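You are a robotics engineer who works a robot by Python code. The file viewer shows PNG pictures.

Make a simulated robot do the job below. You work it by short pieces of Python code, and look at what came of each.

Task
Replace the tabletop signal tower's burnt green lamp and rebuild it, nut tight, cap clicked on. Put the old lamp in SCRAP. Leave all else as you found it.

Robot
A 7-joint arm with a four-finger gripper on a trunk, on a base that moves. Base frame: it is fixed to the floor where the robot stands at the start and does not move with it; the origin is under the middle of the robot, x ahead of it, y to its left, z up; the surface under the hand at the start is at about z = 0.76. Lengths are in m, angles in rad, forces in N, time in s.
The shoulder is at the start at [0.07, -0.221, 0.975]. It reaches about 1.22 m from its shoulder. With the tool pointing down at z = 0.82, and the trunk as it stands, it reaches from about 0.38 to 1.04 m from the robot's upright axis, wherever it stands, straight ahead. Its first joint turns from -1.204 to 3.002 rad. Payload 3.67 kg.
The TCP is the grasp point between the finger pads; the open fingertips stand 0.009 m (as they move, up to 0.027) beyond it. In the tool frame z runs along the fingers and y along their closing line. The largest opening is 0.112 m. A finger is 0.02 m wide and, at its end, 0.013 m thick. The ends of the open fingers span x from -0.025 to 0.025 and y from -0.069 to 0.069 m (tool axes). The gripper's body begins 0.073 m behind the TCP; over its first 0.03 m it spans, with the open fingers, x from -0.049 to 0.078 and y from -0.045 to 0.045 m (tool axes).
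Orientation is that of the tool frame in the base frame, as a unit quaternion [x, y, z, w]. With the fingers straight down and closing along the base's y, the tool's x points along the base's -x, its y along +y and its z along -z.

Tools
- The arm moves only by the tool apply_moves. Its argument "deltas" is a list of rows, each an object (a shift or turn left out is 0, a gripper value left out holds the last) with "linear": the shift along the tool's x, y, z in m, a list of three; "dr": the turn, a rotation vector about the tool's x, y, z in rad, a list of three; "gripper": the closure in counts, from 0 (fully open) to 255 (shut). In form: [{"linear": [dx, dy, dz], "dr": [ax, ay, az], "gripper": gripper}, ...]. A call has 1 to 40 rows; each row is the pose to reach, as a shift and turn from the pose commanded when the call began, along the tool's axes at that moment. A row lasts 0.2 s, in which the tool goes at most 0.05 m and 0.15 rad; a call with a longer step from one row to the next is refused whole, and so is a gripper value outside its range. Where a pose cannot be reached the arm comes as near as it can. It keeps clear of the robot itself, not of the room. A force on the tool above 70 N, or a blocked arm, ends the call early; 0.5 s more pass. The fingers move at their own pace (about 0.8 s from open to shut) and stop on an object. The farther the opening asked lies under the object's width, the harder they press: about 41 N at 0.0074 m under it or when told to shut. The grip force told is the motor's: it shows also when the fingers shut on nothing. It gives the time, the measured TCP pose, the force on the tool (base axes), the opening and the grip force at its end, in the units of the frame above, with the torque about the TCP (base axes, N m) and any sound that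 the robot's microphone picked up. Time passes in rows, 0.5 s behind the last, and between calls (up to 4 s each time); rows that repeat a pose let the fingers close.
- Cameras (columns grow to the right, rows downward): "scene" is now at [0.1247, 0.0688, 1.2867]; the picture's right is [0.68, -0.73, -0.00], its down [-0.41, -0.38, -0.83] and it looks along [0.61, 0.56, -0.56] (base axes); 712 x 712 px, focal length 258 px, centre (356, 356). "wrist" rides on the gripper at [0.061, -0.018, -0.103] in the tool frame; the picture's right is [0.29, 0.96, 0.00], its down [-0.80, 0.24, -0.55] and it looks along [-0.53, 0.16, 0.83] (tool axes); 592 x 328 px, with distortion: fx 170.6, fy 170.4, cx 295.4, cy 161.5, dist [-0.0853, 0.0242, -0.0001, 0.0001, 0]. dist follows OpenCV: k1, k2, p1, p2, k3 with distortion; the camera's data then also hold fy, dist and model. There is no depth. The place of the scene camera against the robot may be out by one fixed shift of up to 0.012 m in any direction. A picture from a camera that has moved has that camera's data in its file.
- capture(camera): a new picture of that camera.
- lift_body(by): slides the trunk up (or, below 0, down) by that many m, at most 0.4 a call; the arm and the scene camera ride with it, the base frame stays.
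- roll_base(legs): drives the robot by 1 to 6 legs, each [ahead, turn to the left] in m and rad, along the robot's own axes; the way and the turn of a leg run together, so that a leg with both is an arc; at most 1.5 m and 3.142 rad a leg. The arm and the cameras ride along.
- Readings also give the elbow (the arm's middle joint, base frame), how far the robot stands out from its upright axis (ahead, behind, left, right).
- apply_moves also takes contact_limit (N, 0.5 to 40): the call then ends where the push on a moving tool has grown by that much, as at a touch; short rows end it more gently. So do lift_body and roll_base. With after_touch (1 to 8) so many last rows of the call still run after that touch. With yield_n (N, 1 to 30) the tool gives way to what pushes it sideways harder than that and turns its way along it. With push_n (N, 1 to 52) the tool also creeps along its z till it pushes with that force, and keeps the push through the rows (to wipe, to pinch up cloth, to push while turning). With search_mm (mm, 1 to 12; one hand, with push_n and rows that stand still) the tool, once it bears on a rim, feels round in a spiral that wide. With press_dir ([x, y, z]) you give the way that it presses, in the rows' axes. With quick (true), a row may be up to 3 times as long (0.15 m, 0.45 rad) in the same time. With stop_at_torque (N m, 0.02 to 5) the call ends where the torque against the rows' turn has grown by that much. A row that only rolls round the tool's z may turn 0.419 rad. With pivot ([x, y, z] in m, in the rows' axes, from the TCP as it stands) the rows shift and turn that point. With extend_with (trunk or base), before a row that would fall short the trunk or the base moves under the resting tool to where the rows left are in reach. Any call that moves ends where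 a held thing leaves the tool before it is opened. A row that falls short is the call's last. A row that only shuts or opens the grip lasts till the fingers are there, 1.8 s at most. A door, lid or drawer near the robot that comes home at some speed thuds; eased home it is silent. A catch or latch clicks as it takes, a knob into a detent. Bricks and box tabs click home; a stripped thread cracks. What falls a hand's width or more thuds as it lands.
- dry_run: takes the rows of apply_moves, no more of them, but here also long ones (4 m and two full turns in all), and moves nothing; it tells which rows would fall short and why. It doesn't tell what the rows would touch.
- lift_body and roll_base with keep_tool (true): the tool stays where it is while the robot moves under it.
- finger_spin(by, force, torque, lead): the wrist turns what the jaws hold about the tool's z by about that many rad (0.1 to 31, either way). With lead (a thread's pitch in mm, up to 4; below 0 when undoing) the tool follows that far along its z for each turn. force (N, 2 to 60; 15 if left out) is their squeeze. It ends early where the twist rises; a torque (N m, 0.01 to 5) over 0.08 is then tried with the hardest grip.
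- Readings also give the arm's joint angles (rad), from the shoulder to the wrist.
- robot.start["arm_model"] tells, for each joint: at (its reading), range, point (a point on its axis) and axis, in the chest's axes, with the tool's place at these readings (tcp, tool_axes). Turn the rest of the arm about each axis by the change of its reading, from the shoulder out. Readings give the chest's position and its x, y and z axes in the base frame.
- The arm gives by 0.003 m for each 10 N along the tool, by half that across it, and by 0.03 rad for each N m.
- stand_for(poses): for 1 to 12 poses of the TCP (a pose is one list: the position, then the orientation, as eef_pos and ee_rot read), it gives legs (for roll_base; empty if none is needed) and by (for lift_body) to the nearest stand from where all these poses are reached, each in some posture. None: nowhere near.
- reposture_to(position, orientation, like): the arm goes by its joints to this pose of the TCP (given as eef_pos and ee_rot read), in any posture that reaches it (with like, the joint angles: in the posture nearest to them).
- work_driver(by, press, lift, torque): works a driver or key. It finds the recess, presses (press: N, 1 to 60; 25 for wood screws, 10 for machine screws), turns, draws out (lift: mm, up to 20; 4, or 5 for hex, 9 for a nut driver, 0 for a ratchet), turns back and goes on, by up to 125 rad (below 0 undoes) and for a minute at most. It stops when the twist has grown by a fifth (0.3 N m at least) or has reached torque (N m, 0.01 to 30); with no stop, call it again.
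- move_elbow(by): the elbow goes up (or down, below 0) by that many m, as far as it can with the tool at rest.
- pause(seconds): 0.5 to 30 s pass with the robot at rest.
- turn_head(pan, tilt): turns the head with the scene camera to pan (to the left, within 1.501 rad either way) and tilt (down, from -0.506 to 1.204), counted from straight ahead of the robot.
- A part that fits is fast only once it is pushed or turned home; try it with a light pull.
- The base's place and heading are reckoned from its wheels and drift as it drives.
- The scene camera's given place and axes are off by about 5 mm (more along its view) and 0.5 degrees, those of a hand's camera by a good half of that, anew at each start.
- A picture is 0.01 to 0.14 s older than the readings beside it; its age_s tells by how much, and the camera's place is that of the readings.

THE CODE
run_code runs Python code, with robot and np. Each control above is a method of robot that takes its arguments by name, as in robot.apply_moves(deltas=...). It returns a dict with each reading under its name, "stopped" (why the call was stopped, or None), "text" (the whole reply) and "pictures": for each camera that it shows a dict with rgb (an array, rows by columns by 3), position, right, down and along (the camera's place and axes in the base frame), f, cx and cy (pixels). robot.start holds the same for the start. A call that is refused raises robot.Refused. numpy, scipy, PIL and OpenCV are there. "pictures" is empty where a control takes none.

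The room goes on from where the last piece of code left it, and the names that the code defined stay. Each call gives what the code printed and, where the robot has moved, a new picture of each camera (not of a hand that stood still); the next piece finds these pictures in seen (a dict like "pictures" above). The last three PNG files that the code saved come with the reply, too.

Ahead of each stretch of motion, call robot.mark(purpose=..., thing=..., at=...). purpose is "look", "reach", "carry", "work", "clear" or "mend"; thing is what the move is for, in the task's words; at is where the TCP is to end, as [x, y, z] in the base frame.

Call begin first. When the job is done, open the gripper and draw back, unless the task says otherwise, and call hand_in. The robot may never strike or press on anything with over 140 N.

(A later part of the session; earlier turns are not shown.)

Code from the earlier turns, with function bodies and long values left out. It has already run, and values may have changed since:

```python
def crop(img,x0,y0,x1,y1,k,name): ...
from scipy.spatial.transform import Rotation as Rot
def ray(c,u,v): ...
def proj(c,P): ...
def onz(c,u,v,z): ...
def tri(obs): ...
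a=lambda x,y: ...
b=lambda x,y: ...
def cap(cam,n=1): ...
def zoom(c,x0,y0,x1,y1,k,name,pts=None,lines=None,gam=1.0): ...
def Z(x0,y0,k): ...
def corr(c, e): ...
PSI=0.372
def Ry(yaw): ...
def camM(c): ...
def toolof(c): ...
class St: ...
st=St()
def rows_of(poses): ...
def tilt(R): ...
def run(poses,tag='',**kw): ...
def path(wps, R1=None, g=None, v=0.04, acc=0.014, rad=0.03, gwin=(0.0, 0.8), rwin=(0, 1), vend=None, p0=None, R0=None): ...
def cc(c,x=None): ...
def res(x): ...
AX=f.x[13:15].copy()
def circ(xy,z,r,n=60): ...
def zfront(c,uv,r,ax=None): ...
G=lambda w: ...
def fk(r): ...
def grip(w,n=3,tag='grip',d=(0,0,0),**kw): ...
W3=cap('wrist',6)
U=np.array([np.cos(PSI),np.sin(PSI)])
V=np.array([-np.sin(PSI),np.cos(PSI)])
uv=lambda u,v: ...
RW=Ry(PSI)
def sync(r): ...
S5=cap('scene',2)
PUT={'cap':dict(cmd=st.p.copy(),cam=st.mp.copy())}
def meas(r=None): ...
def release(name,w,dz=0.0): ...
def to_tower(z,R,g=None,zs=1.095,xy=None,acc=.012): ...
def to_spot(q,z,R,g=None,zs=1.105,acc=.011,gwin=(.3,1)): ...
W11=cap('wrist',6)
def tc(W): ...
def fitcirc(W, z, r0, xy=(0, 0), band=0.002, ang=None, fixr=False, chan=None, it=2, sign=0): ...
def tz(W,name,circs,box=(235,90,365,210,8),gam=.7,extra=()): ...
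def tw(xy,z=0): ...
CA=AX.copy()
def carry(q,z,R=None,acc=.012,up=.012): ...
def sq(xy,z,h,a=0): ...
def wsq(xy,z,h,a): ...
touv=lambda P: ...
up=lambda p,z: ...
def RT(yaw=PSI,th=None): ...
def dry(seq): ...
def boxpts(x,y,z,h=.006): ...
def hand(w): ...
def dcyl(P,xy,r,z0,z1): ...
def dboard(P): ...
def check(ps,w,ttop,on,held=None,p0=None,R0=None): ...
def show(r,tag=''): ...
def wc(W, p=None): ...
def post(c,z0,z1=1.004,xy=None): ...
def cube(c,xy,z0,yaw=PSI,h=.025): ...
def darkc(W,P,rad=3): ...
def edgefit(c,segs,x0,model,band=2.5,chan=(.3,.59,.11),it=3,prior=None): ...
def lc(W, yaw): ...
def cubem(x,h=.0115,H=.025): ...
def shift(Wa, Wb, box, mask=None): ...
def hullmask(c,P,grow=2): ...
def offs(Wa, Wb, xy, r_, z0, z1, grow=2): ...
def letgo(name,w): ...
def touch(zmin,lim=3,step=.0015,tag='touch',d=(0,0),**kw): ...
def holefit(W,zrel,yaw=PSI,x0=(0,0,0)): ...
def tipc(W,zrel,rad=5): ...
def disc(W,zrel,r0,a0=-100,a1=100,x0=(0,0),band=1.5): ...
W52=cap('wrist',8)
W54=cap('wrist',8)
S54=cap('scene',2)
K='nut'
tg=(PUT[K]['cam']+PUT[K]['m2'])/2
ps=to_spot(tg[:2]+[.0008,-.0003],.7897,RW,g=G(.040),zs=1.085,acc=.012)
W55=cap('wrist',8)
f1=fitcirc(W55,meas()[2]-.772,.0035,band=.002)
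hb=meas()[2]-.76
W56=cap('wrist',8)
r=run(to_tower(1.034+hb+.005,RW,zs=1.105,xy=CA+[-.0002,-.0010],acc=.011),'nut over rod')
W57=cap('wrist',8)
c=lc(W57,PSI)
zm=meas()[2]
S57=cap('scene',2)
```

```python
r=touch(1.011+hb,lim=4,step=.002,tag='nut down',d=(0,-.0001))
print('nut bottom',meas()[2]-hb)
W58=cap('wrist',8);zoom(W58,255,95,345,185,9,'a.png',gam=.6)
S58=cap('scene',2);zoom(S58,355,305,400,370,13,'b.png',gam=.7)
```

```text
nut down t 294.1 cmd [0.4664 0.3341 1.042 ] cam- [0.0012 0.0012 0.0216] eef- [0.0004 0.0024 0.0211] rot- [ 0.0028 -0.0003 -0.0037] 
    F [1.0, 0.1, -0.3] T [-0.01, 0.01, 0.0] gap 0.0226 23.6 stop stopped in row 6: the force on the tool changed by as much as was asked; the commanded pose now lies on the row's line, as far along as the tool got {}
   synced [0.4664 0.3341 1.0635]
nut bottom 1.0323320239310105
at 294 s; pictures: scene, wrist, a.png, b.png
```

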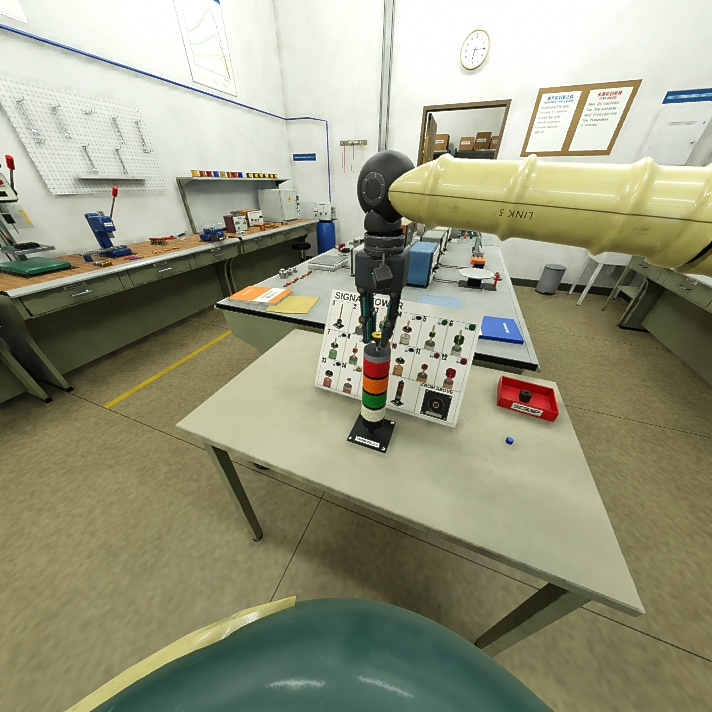

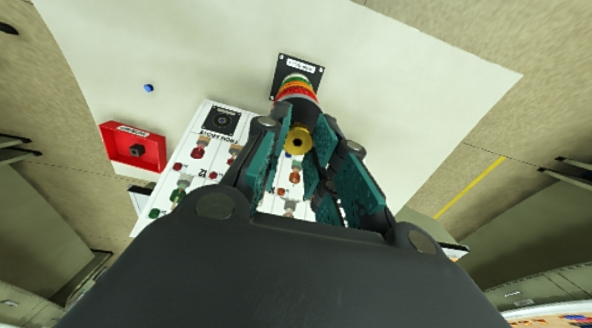

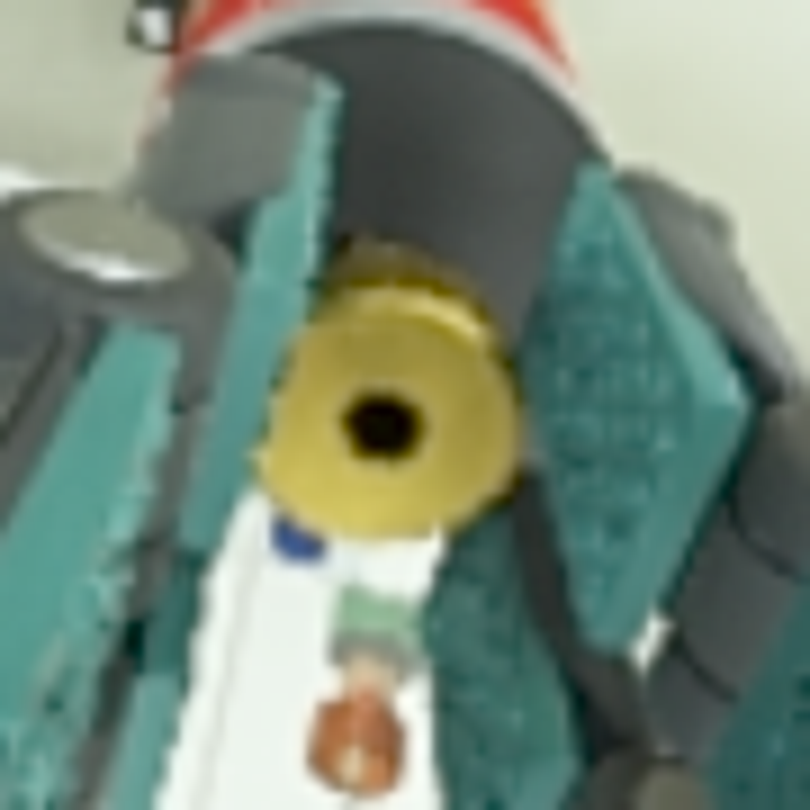

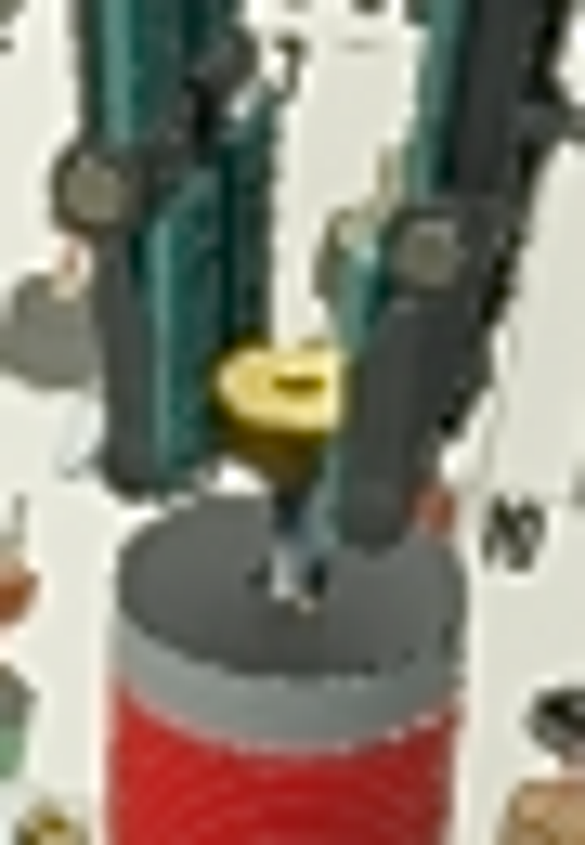

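```python
W58=cap('wrist',12);zm=meas()[2]
def front(W,zrel,a0=135,a1=215,r0=.0275):
    t=np.radians(np.linspace(a0,a1,25))
    return edgefit(lc(W,PSI),[(i,i+1) for i in range(24)],[0,0],lambda x:np.c_[x[0]+r0*np.cos(t),x[1]+r0*np.sin(t),np.full(25,zrel)],band=2)
print('W54 tip',tipc(W54,1.034-1.0266),'cover',front(W54,1.011-1.0266,140,225),'hole',holefit(W52,1.011-1.0266))
print('W57 cover',front(W57,1.011-1.0694,135,225));print('W58 cover',front(W58,1.011-zm,135,225))
for dz in(.012,.013):print('nut',fitcirc(W58,hb-dz,.0035,band=.002),fitcirc(W58,hb-dz,.0122,band=.0012,ang=[(130,210),(-40,0)]))
print('W3 (cap held on rod) cover',front(W3,1.011-1.0535,135,215),'W11 cover',front(W11,1.011-1.0257,140,225),tipc(W11,.0083))
c=lc(W58,PSI)
zoom(W58,255,85,345,175,10,'a.png',lines=[proj(c,circ([0,0],1.011-zm,.0275)),proj(c,circ([0,0],.012-hb,.0125)),proj(c,circ([0,0],.012-hb,.0035))],gam=.6)
```

```text
W54 tip (array([ 0.0003, -0.    ,  0.002 ]), 30, 0.05587751362767833) cover (array([ 0.0008, -0.0004]), 72, 0.0633640601619279) hole (array([ 0.001 , -0.0003, -0.0215,  0.0051]), 33, 0.174521485247298)
W57 cover (array([ 0.001 , -0.0003]), 72, 0.06118215553936601)
W58 cover (array([ 0.0007, -0.0004]), 72, 0.11896615964766738)
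nut (array([-0.001 ,  0.0002,  0.0036]), 90, 0.13405165488695484) (array([-0.0005, -0.0001,  0.0126]), 40, 0.13178361904072136)
nut (array([-0.0005,  0.    ,  0.0035]), 90, 0.12943573940112063) (array([-0.    , -0.0002,  0.0125]), 40, 0.11481994363483125)
W3 (cap held on rod) cover (array([-0.0004, -0.0002]), 72, 0.07041754198353983) W11 cover (array([-0.0003, -0.0014]), 72, 0.11902483527722768) (array([-0.0002, -0.0014,  0.0021]), 30, 0.03441732501288389)
at 294 s; pictures: a.png
```

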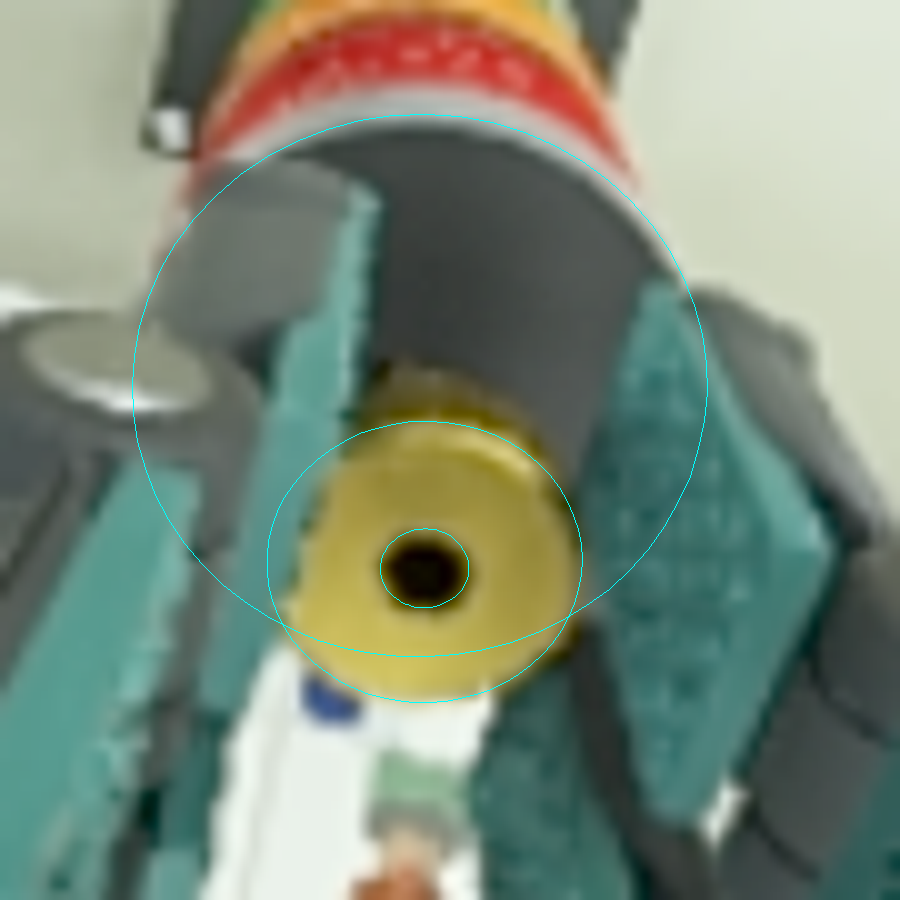

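```python
robot.mark(purpose='work',thing='nut',at=[*CA,1.047])
r=run([(st.p.copy(),st.R,None)]*3,'feel',push_n=6,search_mm=2)
print(r['text']);print('nut bottom',meas()[2]-hb)
W59=cap('wrist',8);zoom(W59,255,95,345,185,9,'a.png',gam=.6)
S59=cap('scene',2);zoom(S59,355,305,400,370,13,'b.png',gam=.7)
print(front(W59,1.011-meas()[2],135,225))
```

```text
feel t 305.6 cmd [0.4664 0.3341 1.0635] cam- [ 0.0007  0.001  -0.0171] eef- [ 0.001   0.     -0.0182] rot- [-0.0007 -0.005   0.0006] 
    F [0.0, 0.7, 0.4] T [0.01, 0.04, -0.01] gap 0.0226 23.4 stop stopped in row 3: it sank and bears again, or is held from two sides; the commanded pose is now the measured one {'mean force': [0.68, 1.11, 3.87], 'the tool went since the first touch': [0.0, 0.0002, -0.0002]}
t: 305.6
eef_pos: [0.4674, 0.3341, 1.0453]
ee_rot: [-0.184, 0.983, -0.002, 0.002]
force: [0.0, 0.7, 0.4]
mean force: [0.68, 1.11, 3.87]
torque: [0.01, 0.04, -0.01]
finger_gap: 0.0226
finger_force: 23.4
joint angles: [2.082, -0.084, 1.688, 1.621, 2.079, 1.609, -1.77]
elbow: [0.5178, -0.1421, 1.2337]
joints allow a turn about the tool's z of: [5.236, -1.222]
the tool went since the first touch: [0.0, 0.0002, -0.0002]
trunk travel left (down, up): [-0.425, 0.415]
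robot x, y, heading: [-0.0012, -0.0039, -0.005]
stands out: [0.604, 0.28, 0.384, 0.3]
chest position: [-0.0002, -0.0005, 0.9765]
chest axes: [[1.0, 0.0, -0.0001], [0.0, 1.0, -0.0001], [0.0001, 0.0001, 1.0]]
head pan, tilt: [0.747, 0.595]
stopped in row 3: it sank and bears again, or is held from two sides; the commanded pose is now the measured one
nut bottom 1.0147800533233975
(array([-0.    , -0.0011]), 63, 0.11544870203460415)
at 306 s; pictures: scene, wrist, a.png, b.png
```

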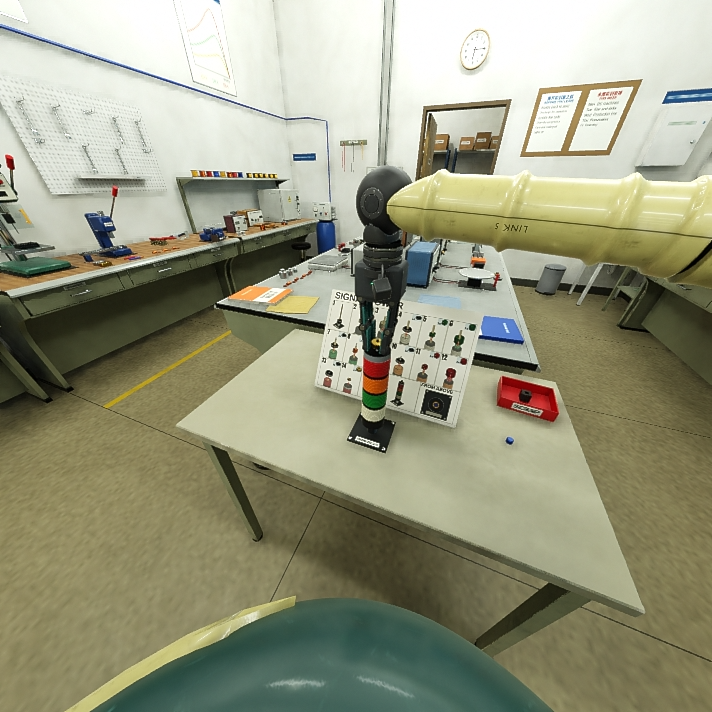

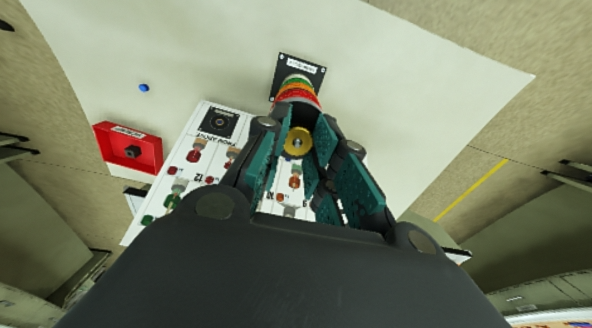

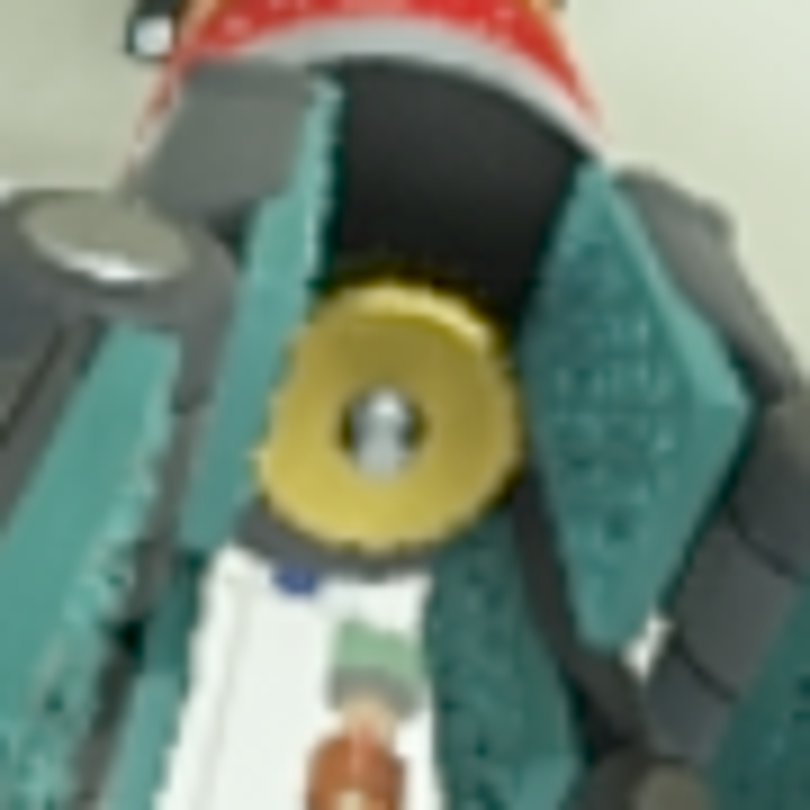

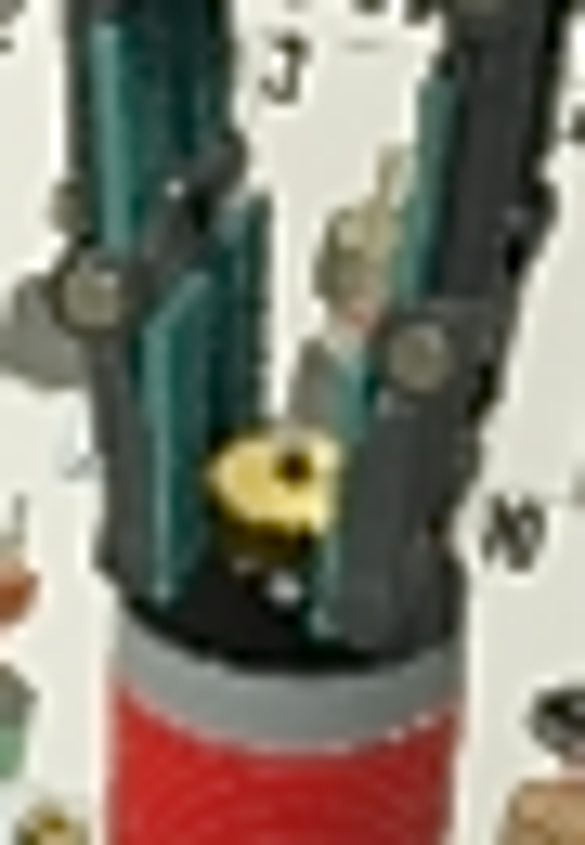

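```python
robot.mark(purpose='work',thing='nut',at=[*CA,1.042])
r=robot.finger_spin(by=31,force=20,torque=0.45,lead=1.0)
show(r,'spin');print(r['text'])
S60=cap('scene',2);W60=cap('wrist',8);c=wc(W60)
zoom(W60,245,95,345,205,9,'a.png',lines=[proj(c,circ(AX,z,r_)) for z,r_ in [(1.034,.003),(1.023,.013),(1.0105,.0275)]],gam=.7)
zoom(S60,355,310,400,375,13,'b.png',gam=.7)
```

```text
spin t 362.2 cmd [0.4664 0.3341 1.0635] cam- [ 0.0008  0.0021 -0.0226] eef- [ 0.0015  0.0003 -0.0236] rot- [-0.0003  0.      1.3888] 
    F [-0.4, -0.2, 0.3] T [0.0, -0.01, 0.0] gap 0.0345 0.1 stop  {'mean force': [-0.37, 0.17, -0.67], 'fingers rolled': 26.896, 'strokes': 9}
t: 362.2
eef_pos: [0.4679, 0.3344, 1.0399]
ee_rot: [0.771, -0.637, 0.001, 0.001]
force: [-0.4, -0.2, 0.3]
mean force: [-0.37, 0.17, -0.67]
torque: [0.0, -0.01, 0.0]
finger_gap: 0.0345
finger_force: 0.1
joint angles: [2.618, -0.162, 1.173, 1.625, 2.688, 1.196, 2.698]
elbow: [0.3369, -0.1073, 1.4096]
trunk travel left (down, up): [-0.424, 0.416]
robot x, y, heading: [-0.0012, -0.0039, -0.005]
stands out: [0.522, 0.28, 0.393, 0.3]
chest position: [0.0013, -0.0005, 0.9756]
chest axes: [[1.0, 0.0, -0.0007], [0.0, 1.0, 0.0002], [0.0007, -0.0002, 1.0]]
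head pan, tilt: [0.747, 0.595]
fingers rolled: 26.896
strokes: 9
at 362 s; pictures: scene, wrist, a.png, b.png
```

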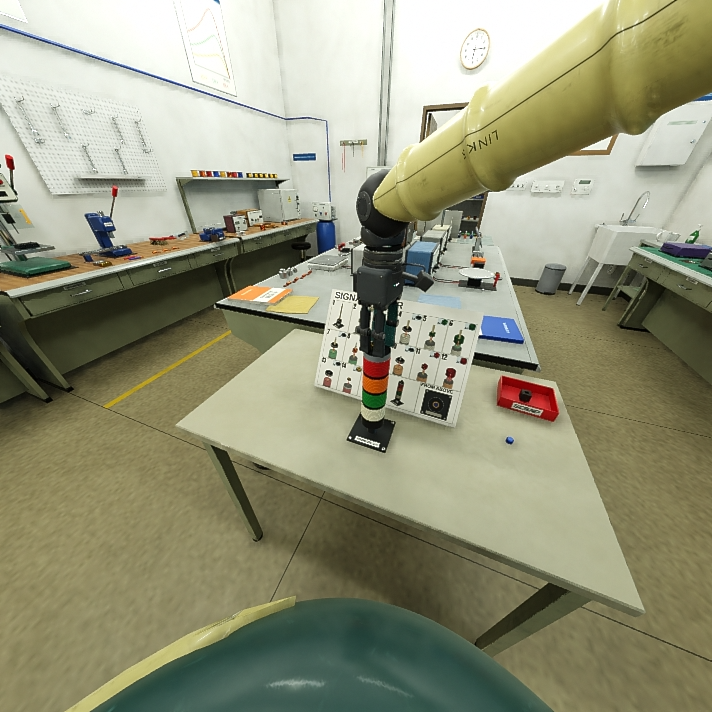

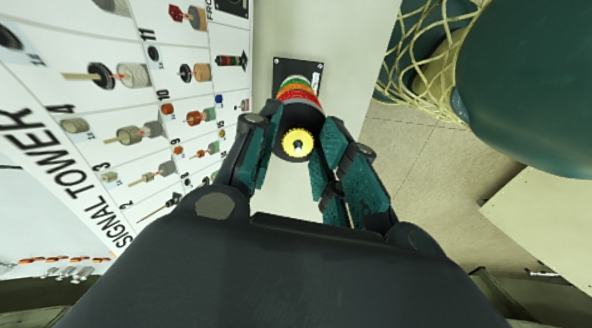

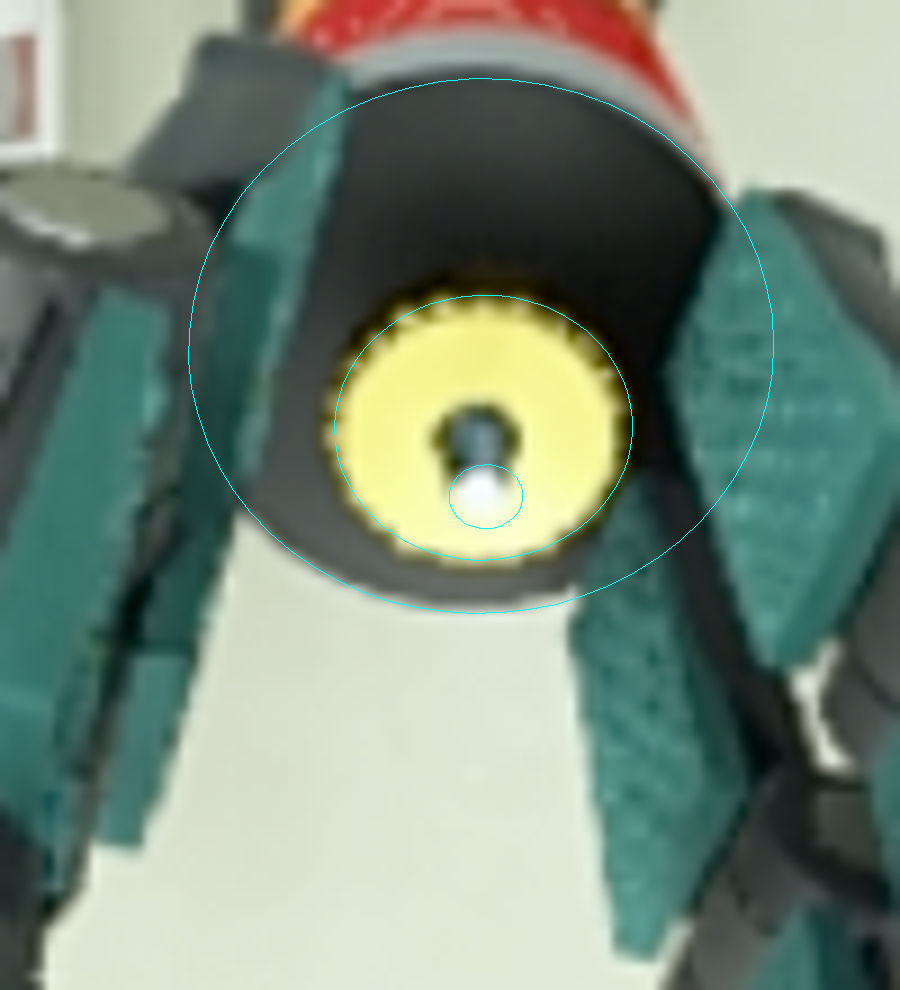

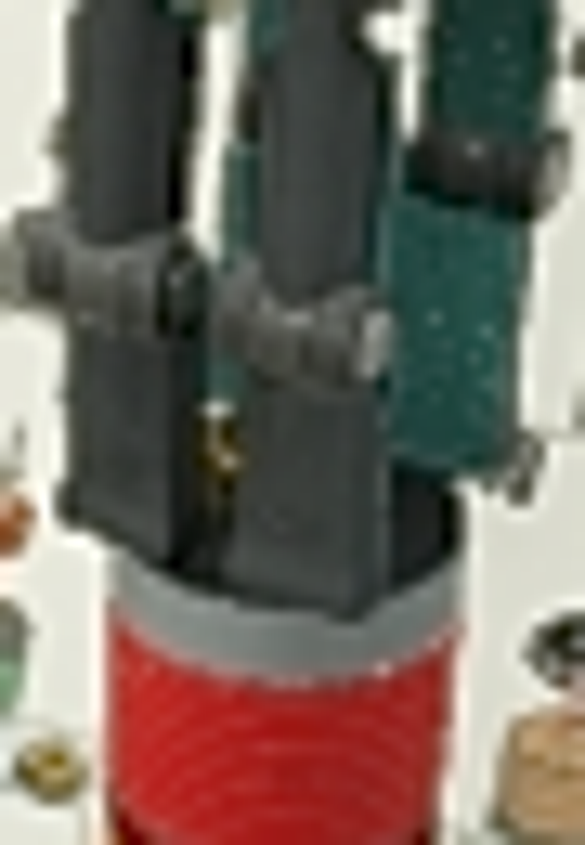

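```python
r=robot.finger_spin(by=9,force=20,torque=0.45,lead=1.0)
show(r,'spin');print(r['text'])
S61=cap('scene',2);W61=cap('wrist',8);c=wc(W61)
zoom(W61,245,95,345,205,9,'a.png',lines=[proj(c,circ(AX,z,r_)) for z,r_ in [(1.034,.003),(1.023,.013),(1.0105,.0275)]],gam=.7)
zoom(S61,355,310,400,375,13,'b.png',gam=.7)
```

```text
spin t 375.9 cmd [0.4664 0.3341 1.0635] cam- [ 0.0012  0.0009 -0.0255] eef- [ 0.0007  0.0011 -0.0251] rot- [ 0.0011 -0.0001 -1.8876] 
    F [0.9, 0.4, 0.9] T [0.0, 0.02, -0.02] gap 0.0341 0.0 stop the twist at the wrist rose to the torque asked for {'mean force': [-0.39, 0.18, 0.78], 'fingers rolled': 1.082, 'strokes': 2}
t: 375.9
eef_pos: [0.4671, 0.3352, 1.0384]
ee_rot: [0.687, 0.726, 0.0, 0.0]
force: [0.9, 0.4, 0.9]
mean force: [-0.39, 0.18, 0.78]
torque: [0.0, 0.02, -0.02]
finger_gap: 0.0341
finger_force: 0.0
joint angles: [2.101, -0.08, 1.656, 1.627, 2.101, 1.574, 0.106]
elbow: [0.5136, -0.1438, 1.2387]
trunk travel left (down, up): [-0.424, 0.416]
robot x, y, heading: [-0.0012, -0.004, -0.005]
stands out: [0.6, 0.28, 0.422, 0.3]
chest position: [0.0009, -0.0004, 0.9756]
chest axes: [[1.0, 0.0, -0.0002], [0.0, 1.0, 0.0], [0.0002, 0.0, 1.0]]
head pan, tilt: [0.747, 0.595]
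fingers rolled: 1.082
strokes: 2
stopped: the twist at the wrist rose to the torque asked for
at 376 s; pictures: scene, wrist, a.png, b.png
```

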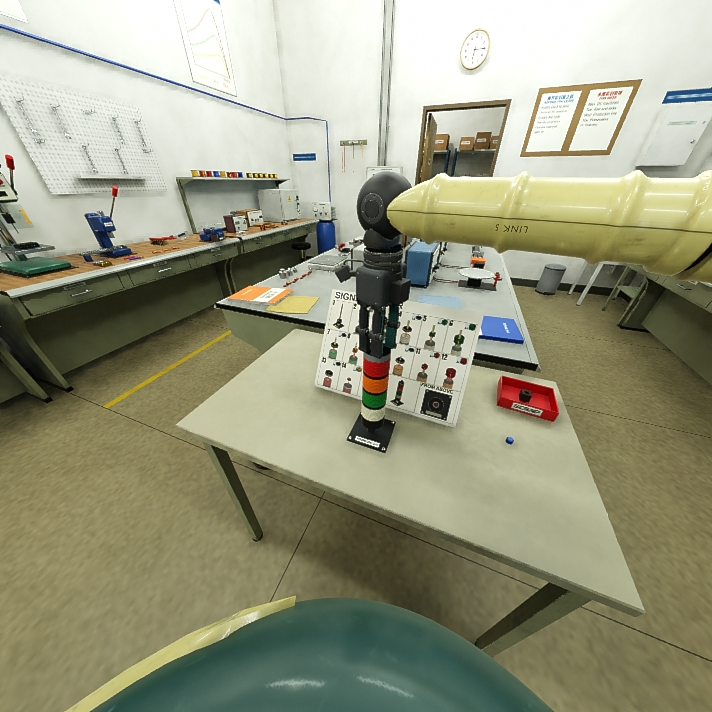

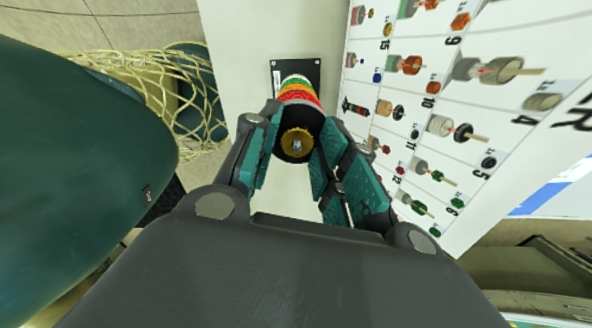

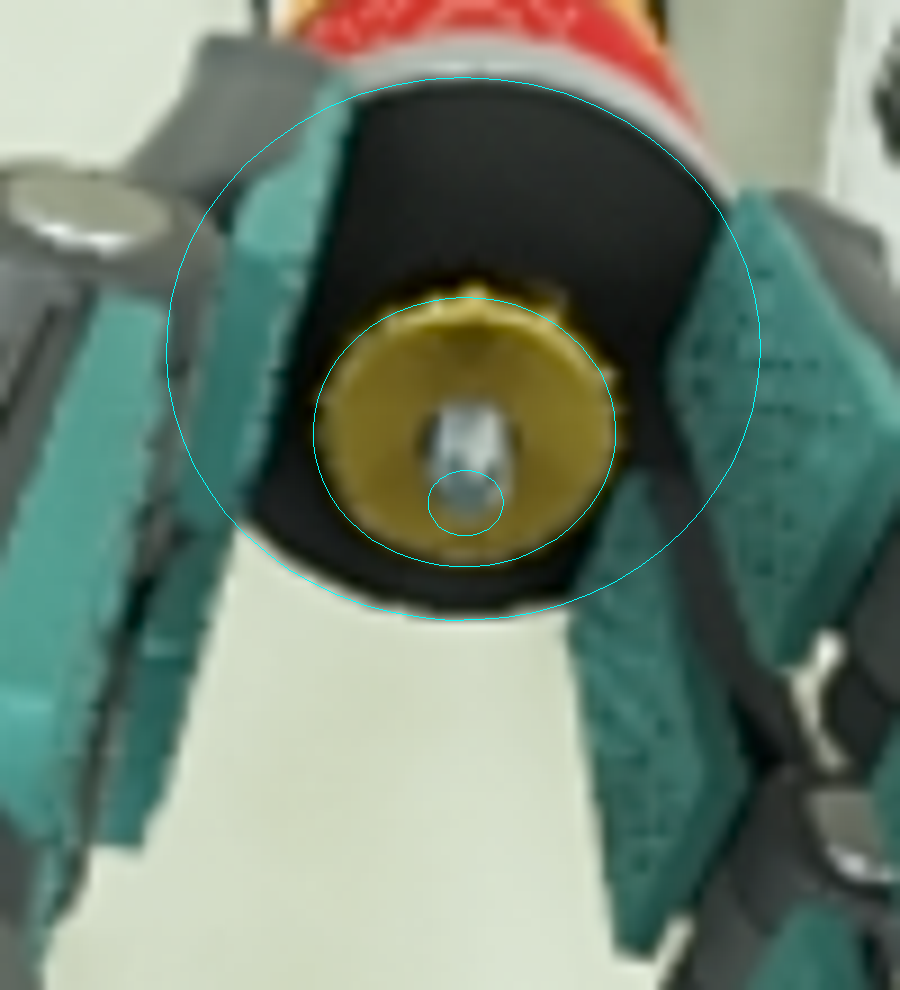

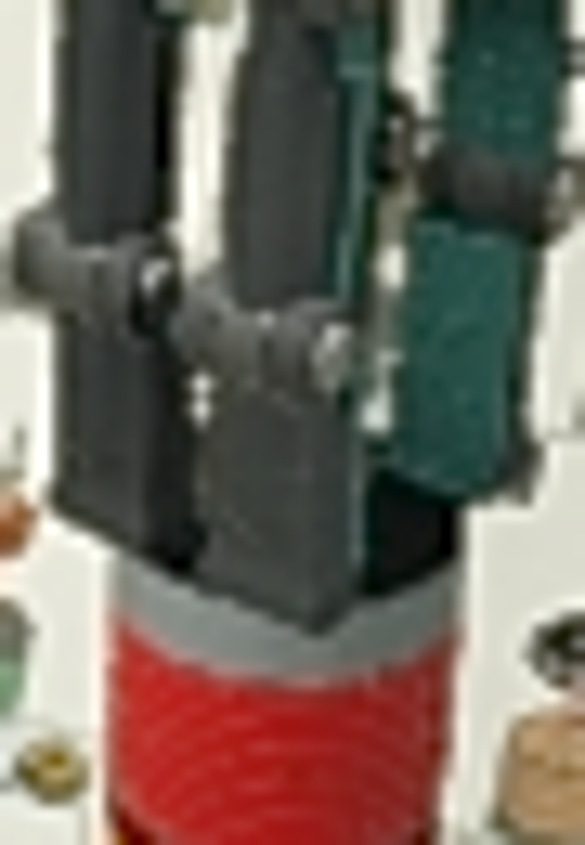

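```python
st.p=meas().copy();st.R=Ry(PSI-1.8876)
K='cap';tg=np.array([0.6733,0.0664,0.7873])
robot.mark(purpose='reach',thing=K,at=tg.tolist())
ps=path([up(st.p,1.09),np.r_[uv(.005,-.11),1.09],up(tg,.90),tg],RW,g=G(.030),gwin=(.3,1),rwin=(.03,.95),rad=[.022,.05,.07],v=.047,acc=.012)
t_=dry(ps);print(len(ps),t_);assert 'every' in t_
r=run(ps,'at cap')
W62=cap('wrist',10);S62=cap('scene',3)
f1=fitcirc(W62,meas()[2]-.7705,.0075,ang=[(90,270)],band=.002);print(f1)
tz(W62,'a.png',[(meas()[2]-.7705,f1[0])],box=(255,100,340,180,11))
zoom(S62,360,328,395,365,20,'b.png',gam=.8,lines=[proj(cc(S62),circ(AX,z,r_)) for z,r_ in[(1.023,.013)]])
zoom(S5,360,328,395,365,20,'c.png',gam=.8,lines=[proj(cc(S5),circ(AX,z,r_)) for z,r_ in[(1.023,.013)]])
```

```text
23 every row is in reach
at cap t 380.9 cmd [0.6733 0.0664 0.7873] cam- [0.0008 0.0002 0.0013] eef- [ 0.0001 -0.0002  0.0015] rot- [ 0.0029  0.0025 -0.0037] 
    F [0.0, 0.4, -1.1] T [0.0, -0.01, 0.01] gap 0.0301 0.1 stop  {}
(array([ 0.0002, -0.0001,  0.0078]), 60, 0.09358869353773454)
at 381 s; pictures: scene, wrist, a.png, b.png, c.png
```

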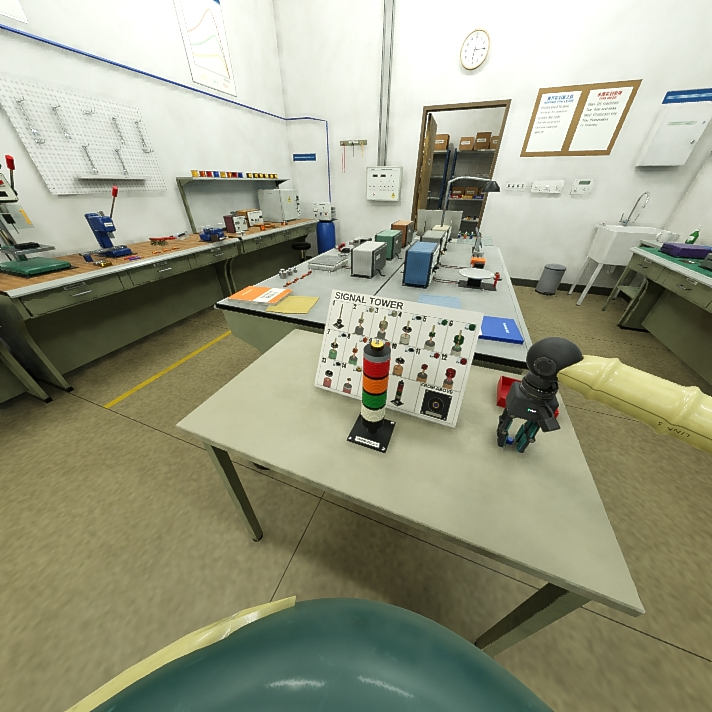

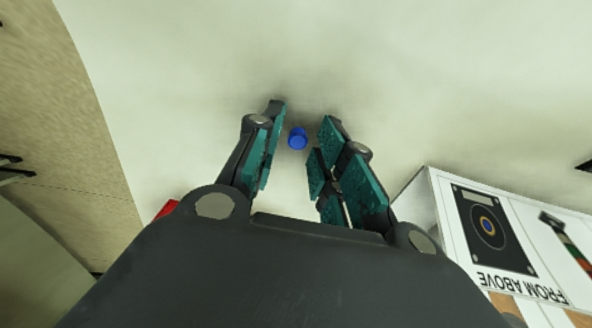

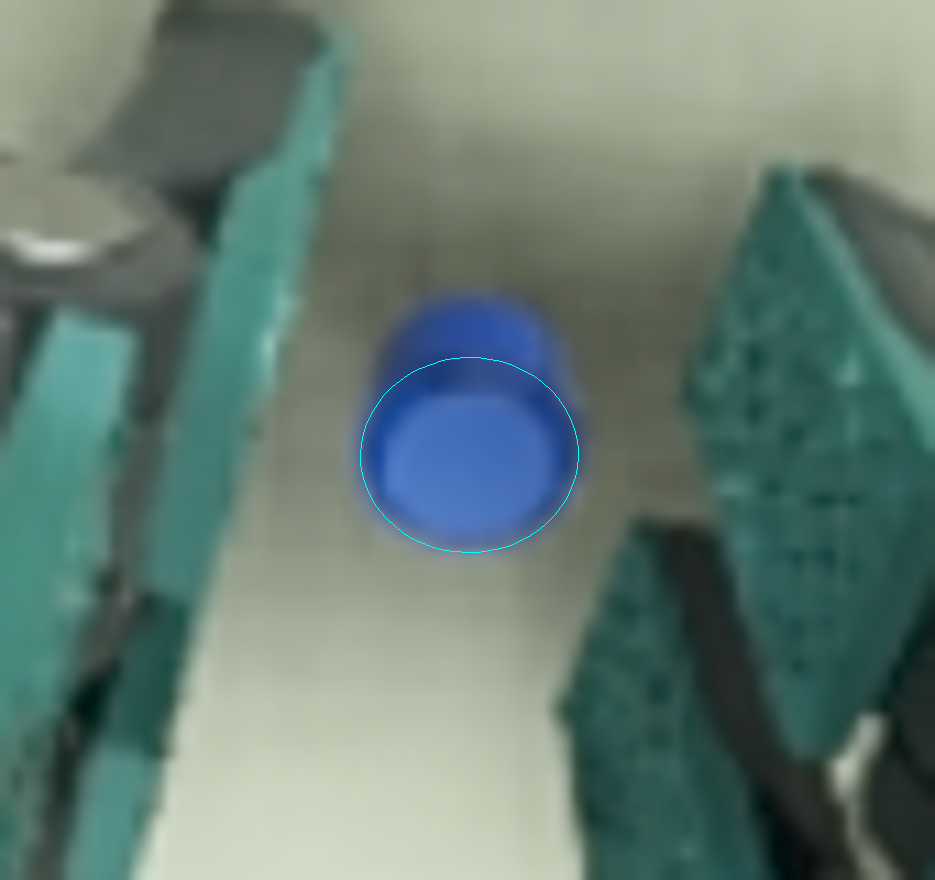

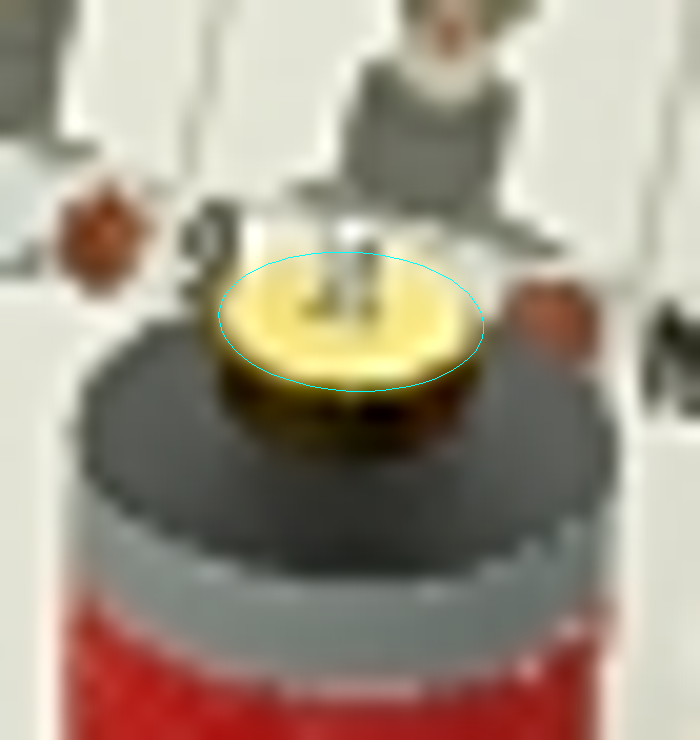

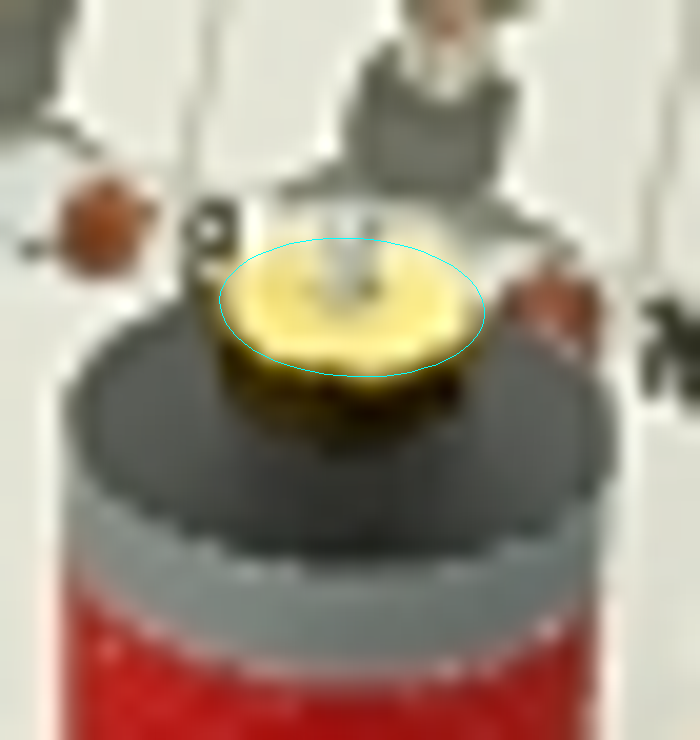

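```python
st.p+=np.array([.0005,.0003,.001])
r=grip(.004,3,d=(0,0,-.0005))
assert .009<r['finger_gap']<.015 and np.linalg.norm(r['force'])<10
hb=meas()[2]-.76
W63=cap('wrist',8)
robot.mark(purpose='carry',thing=K,at=[*CA,1.055])
r=run(to_tower(1.034+hb+.004,RW,zs=1.102,xy=CA+[0,-.0006],acc=.011),'cap over rod')
W64=cap('wrist',12);c=lc(W64,PSI);zm=meas()[2];print(hb,touv(meas()),front(W64,1.011-zm,135,225))
zoom(W64,255,85,345,175,10,'a.png',lines=[proj(c,circ([0,0],1.011-zm,.0275)),proj(c,circ([0,0],1.023-zm,.013))],gam=.6)
c=lc(W3,PSI);zm=1.0535
zoom(W3,255,85,345,175,10,'c.png',lines=[proj(c,circ([0,0],1.011-zm,.0275)),proj(c,circ([0,0],1.023-zm,.013))],gam=.6)
S64=cap('scene',2);zoom(S64,355,305,400,370,13,'b.png',gam=.7)
```

```text
grip t 381.8 cmd [0.6738 0.0667 0.7878] cam- [-0.0012  0.0011 -0.0004] eef- [-0.0002 -0.001  -0.0001] rot- [-0.0032 -0.0031 -0.0024] 
    F [-0.3, -0.6, 0.4] T [-0.01, 0.05, 0.01] gap 0.0124 28.7 stop  {'mean force': [0.07, -0.26, 0.56]}
cap over rod t 385.4 cmd [0.4666 0.3346 1.0656] cam- [-0.0006  0.0015 -0.0002] eef- [-0.0018  0.0017 -0.0001] rot- [-0.004  -0.0007 -0.003 ] 
    F [0.5, 0.1, 0.2] T [-0.02, -0.01, 0.02] gap 0.0124 28.3 stop  {}
0.02756661391700388 [[-0.0007  0.0014  1.0654]] (array([ 0.0015, -0.0015]), 72, 0.11559708405791606)
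at 385 s; pictures: scene, wrist, a.png, c.png, b.png
```

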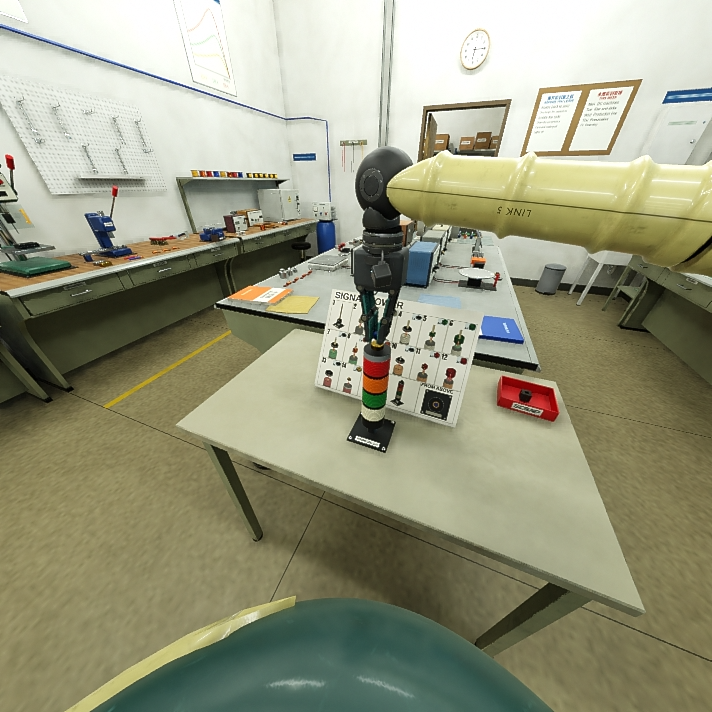

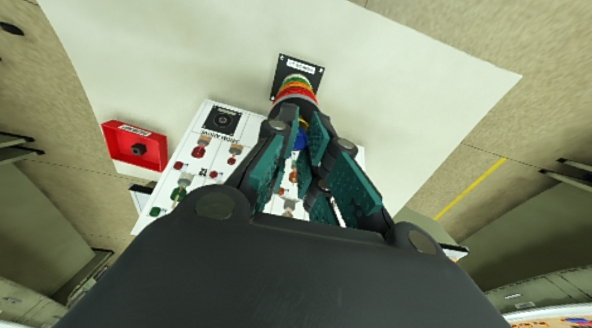

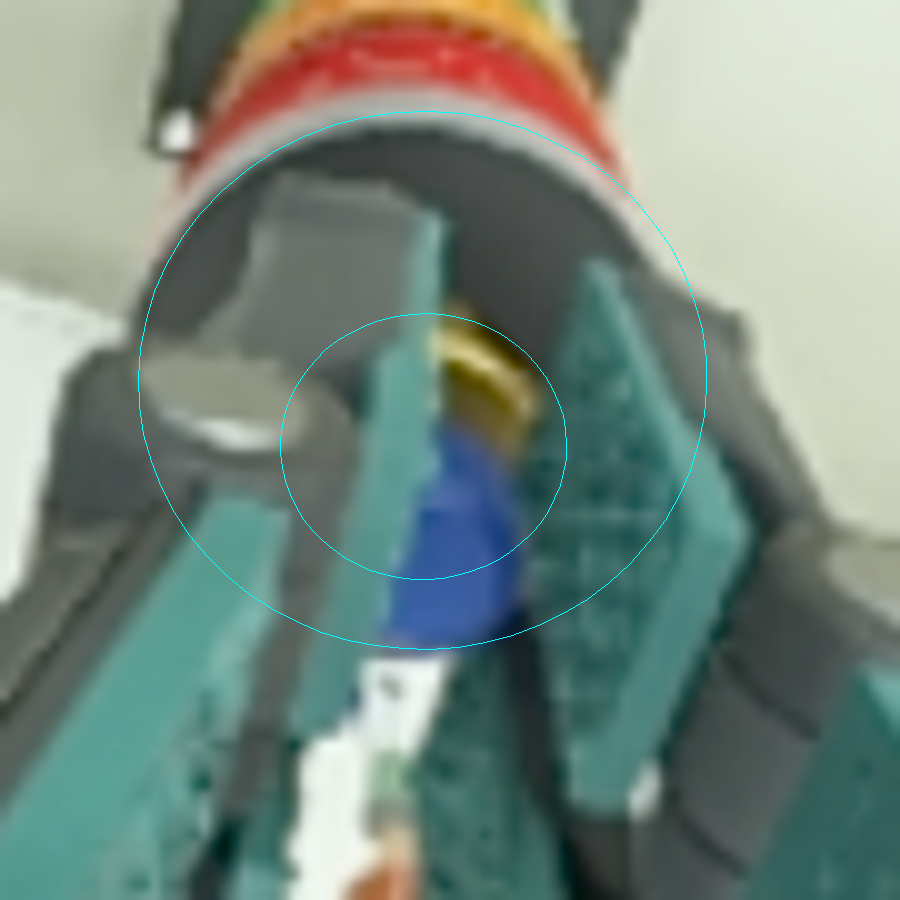

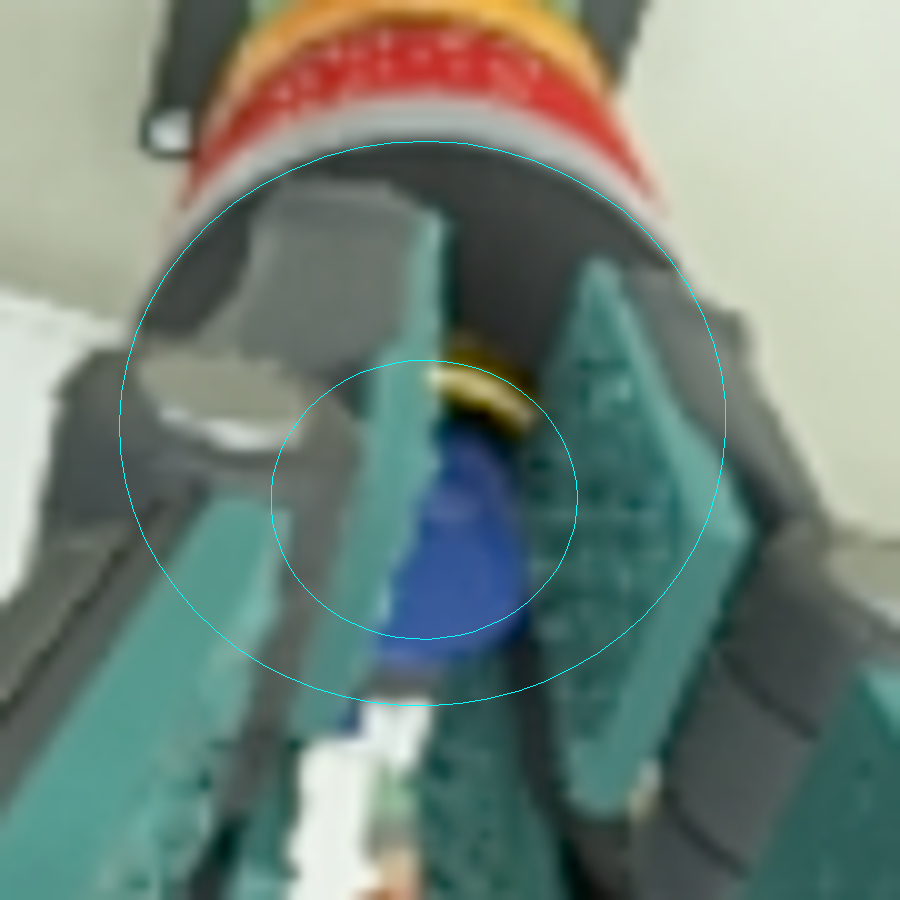

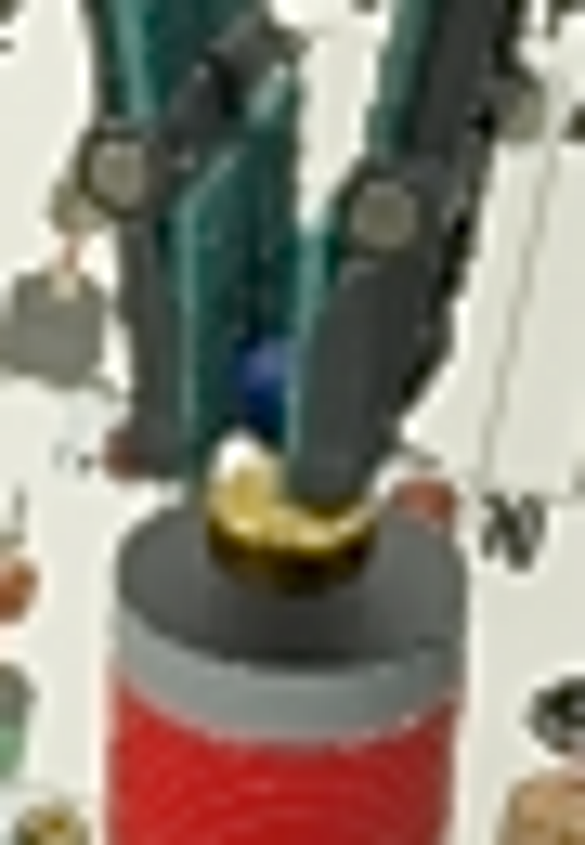

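```python
robot.mark(purpose='work',thing='cap',at=[*CA,1.0545])
xy=st.p[:2]+.0010*U-.0011*V;Rn=Rot.from_rotvec([.003,0,0]).as_matrix()@st.R
r=run([(np.r_[xy,z],Rn,None) for z in np.r_[1.0652,np.arange(1.064,1.0495,-.0012)]],'press cap',contact_limit=14)
if r['stopped']: sync(r)
print(r['text']);print('cap bottom',meas()[2]-hb)
W65=cap('wrist',10);c=lc(W65,PSI);zm=meas()[2];print(front(W65,1.011-zm,135,225))
zoom(W65,255,85,345,175,10,'a.png',lines=[proj(c,circ([0,0],1.011-zm,.0275)),proj(c,circ([0,0],1.023-zm,.013))],gam=.6)
S65=cap('scene',2);zoom(S65,355,305,400,370,13,'b.png',gam=.7)
```

```text
press cap t 388.9 cmd [0.4679 0.3339 1.0496] cam- [-0.0008  0.0012  0.0064] eef- [-0.0012  0.001   0.0055] rot- [-0.0004  0.     -0.0033] 
    F [-0.5, 1.9, 0.8] T [-0.05, -0.04, 0.0] gap 0.0124 28.3 stop stopped in row 14: the force on the tool changed by as much as was asked; the commanded pose now lies on the row's line, as far along as the tool got {'heard': 'snap'}
t: 388.9
eef_pos: [0.4667, 0.3349, 1.0551]
ee_rot: [-0.184, 0.983, 0.002, 0.0]
force: [-0.5, 1.9, 0.8]
torque: [-0.05, -0.04, 0.0]
finger_gap: 0.0124
finger_force: 28.3
joint angles: [2.082, -0.084, 1.703, 1.609, 2.084, 1.625, -1.768]
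elbow: [0.5178, -0.1433, 1.2348]
joints allow a turn about the tool's z of: [5.236, -1.222]
trunk travel left (down, up): [-0.424, 0.416]
robot x, y, heading: [-0.0012, -0.004, -0.005]
stands out: [0.604, 0.28, 0.383, 0.3]
chest position: [-0.0003, -0.0001, 0.9753]
chest axes: [[1.0, -0.0001, -0.0001], [0.0001, 1.0, 0.0], [0.0001, 0.0, 1.0]]
head pan, tilt: [0.747, 0.595]
heard: snap
stopped in row 14: the force on the tool changed by as much as was asked; the commanded pose now lies on the row's line, as far along as the tool got
cap bottom 1.0279853588482137
(array([ 0.0001, -0.0005]), 72, 0.05895333567814744)
at 389 s; pictures: scene, wrist, a.png, b.png
```

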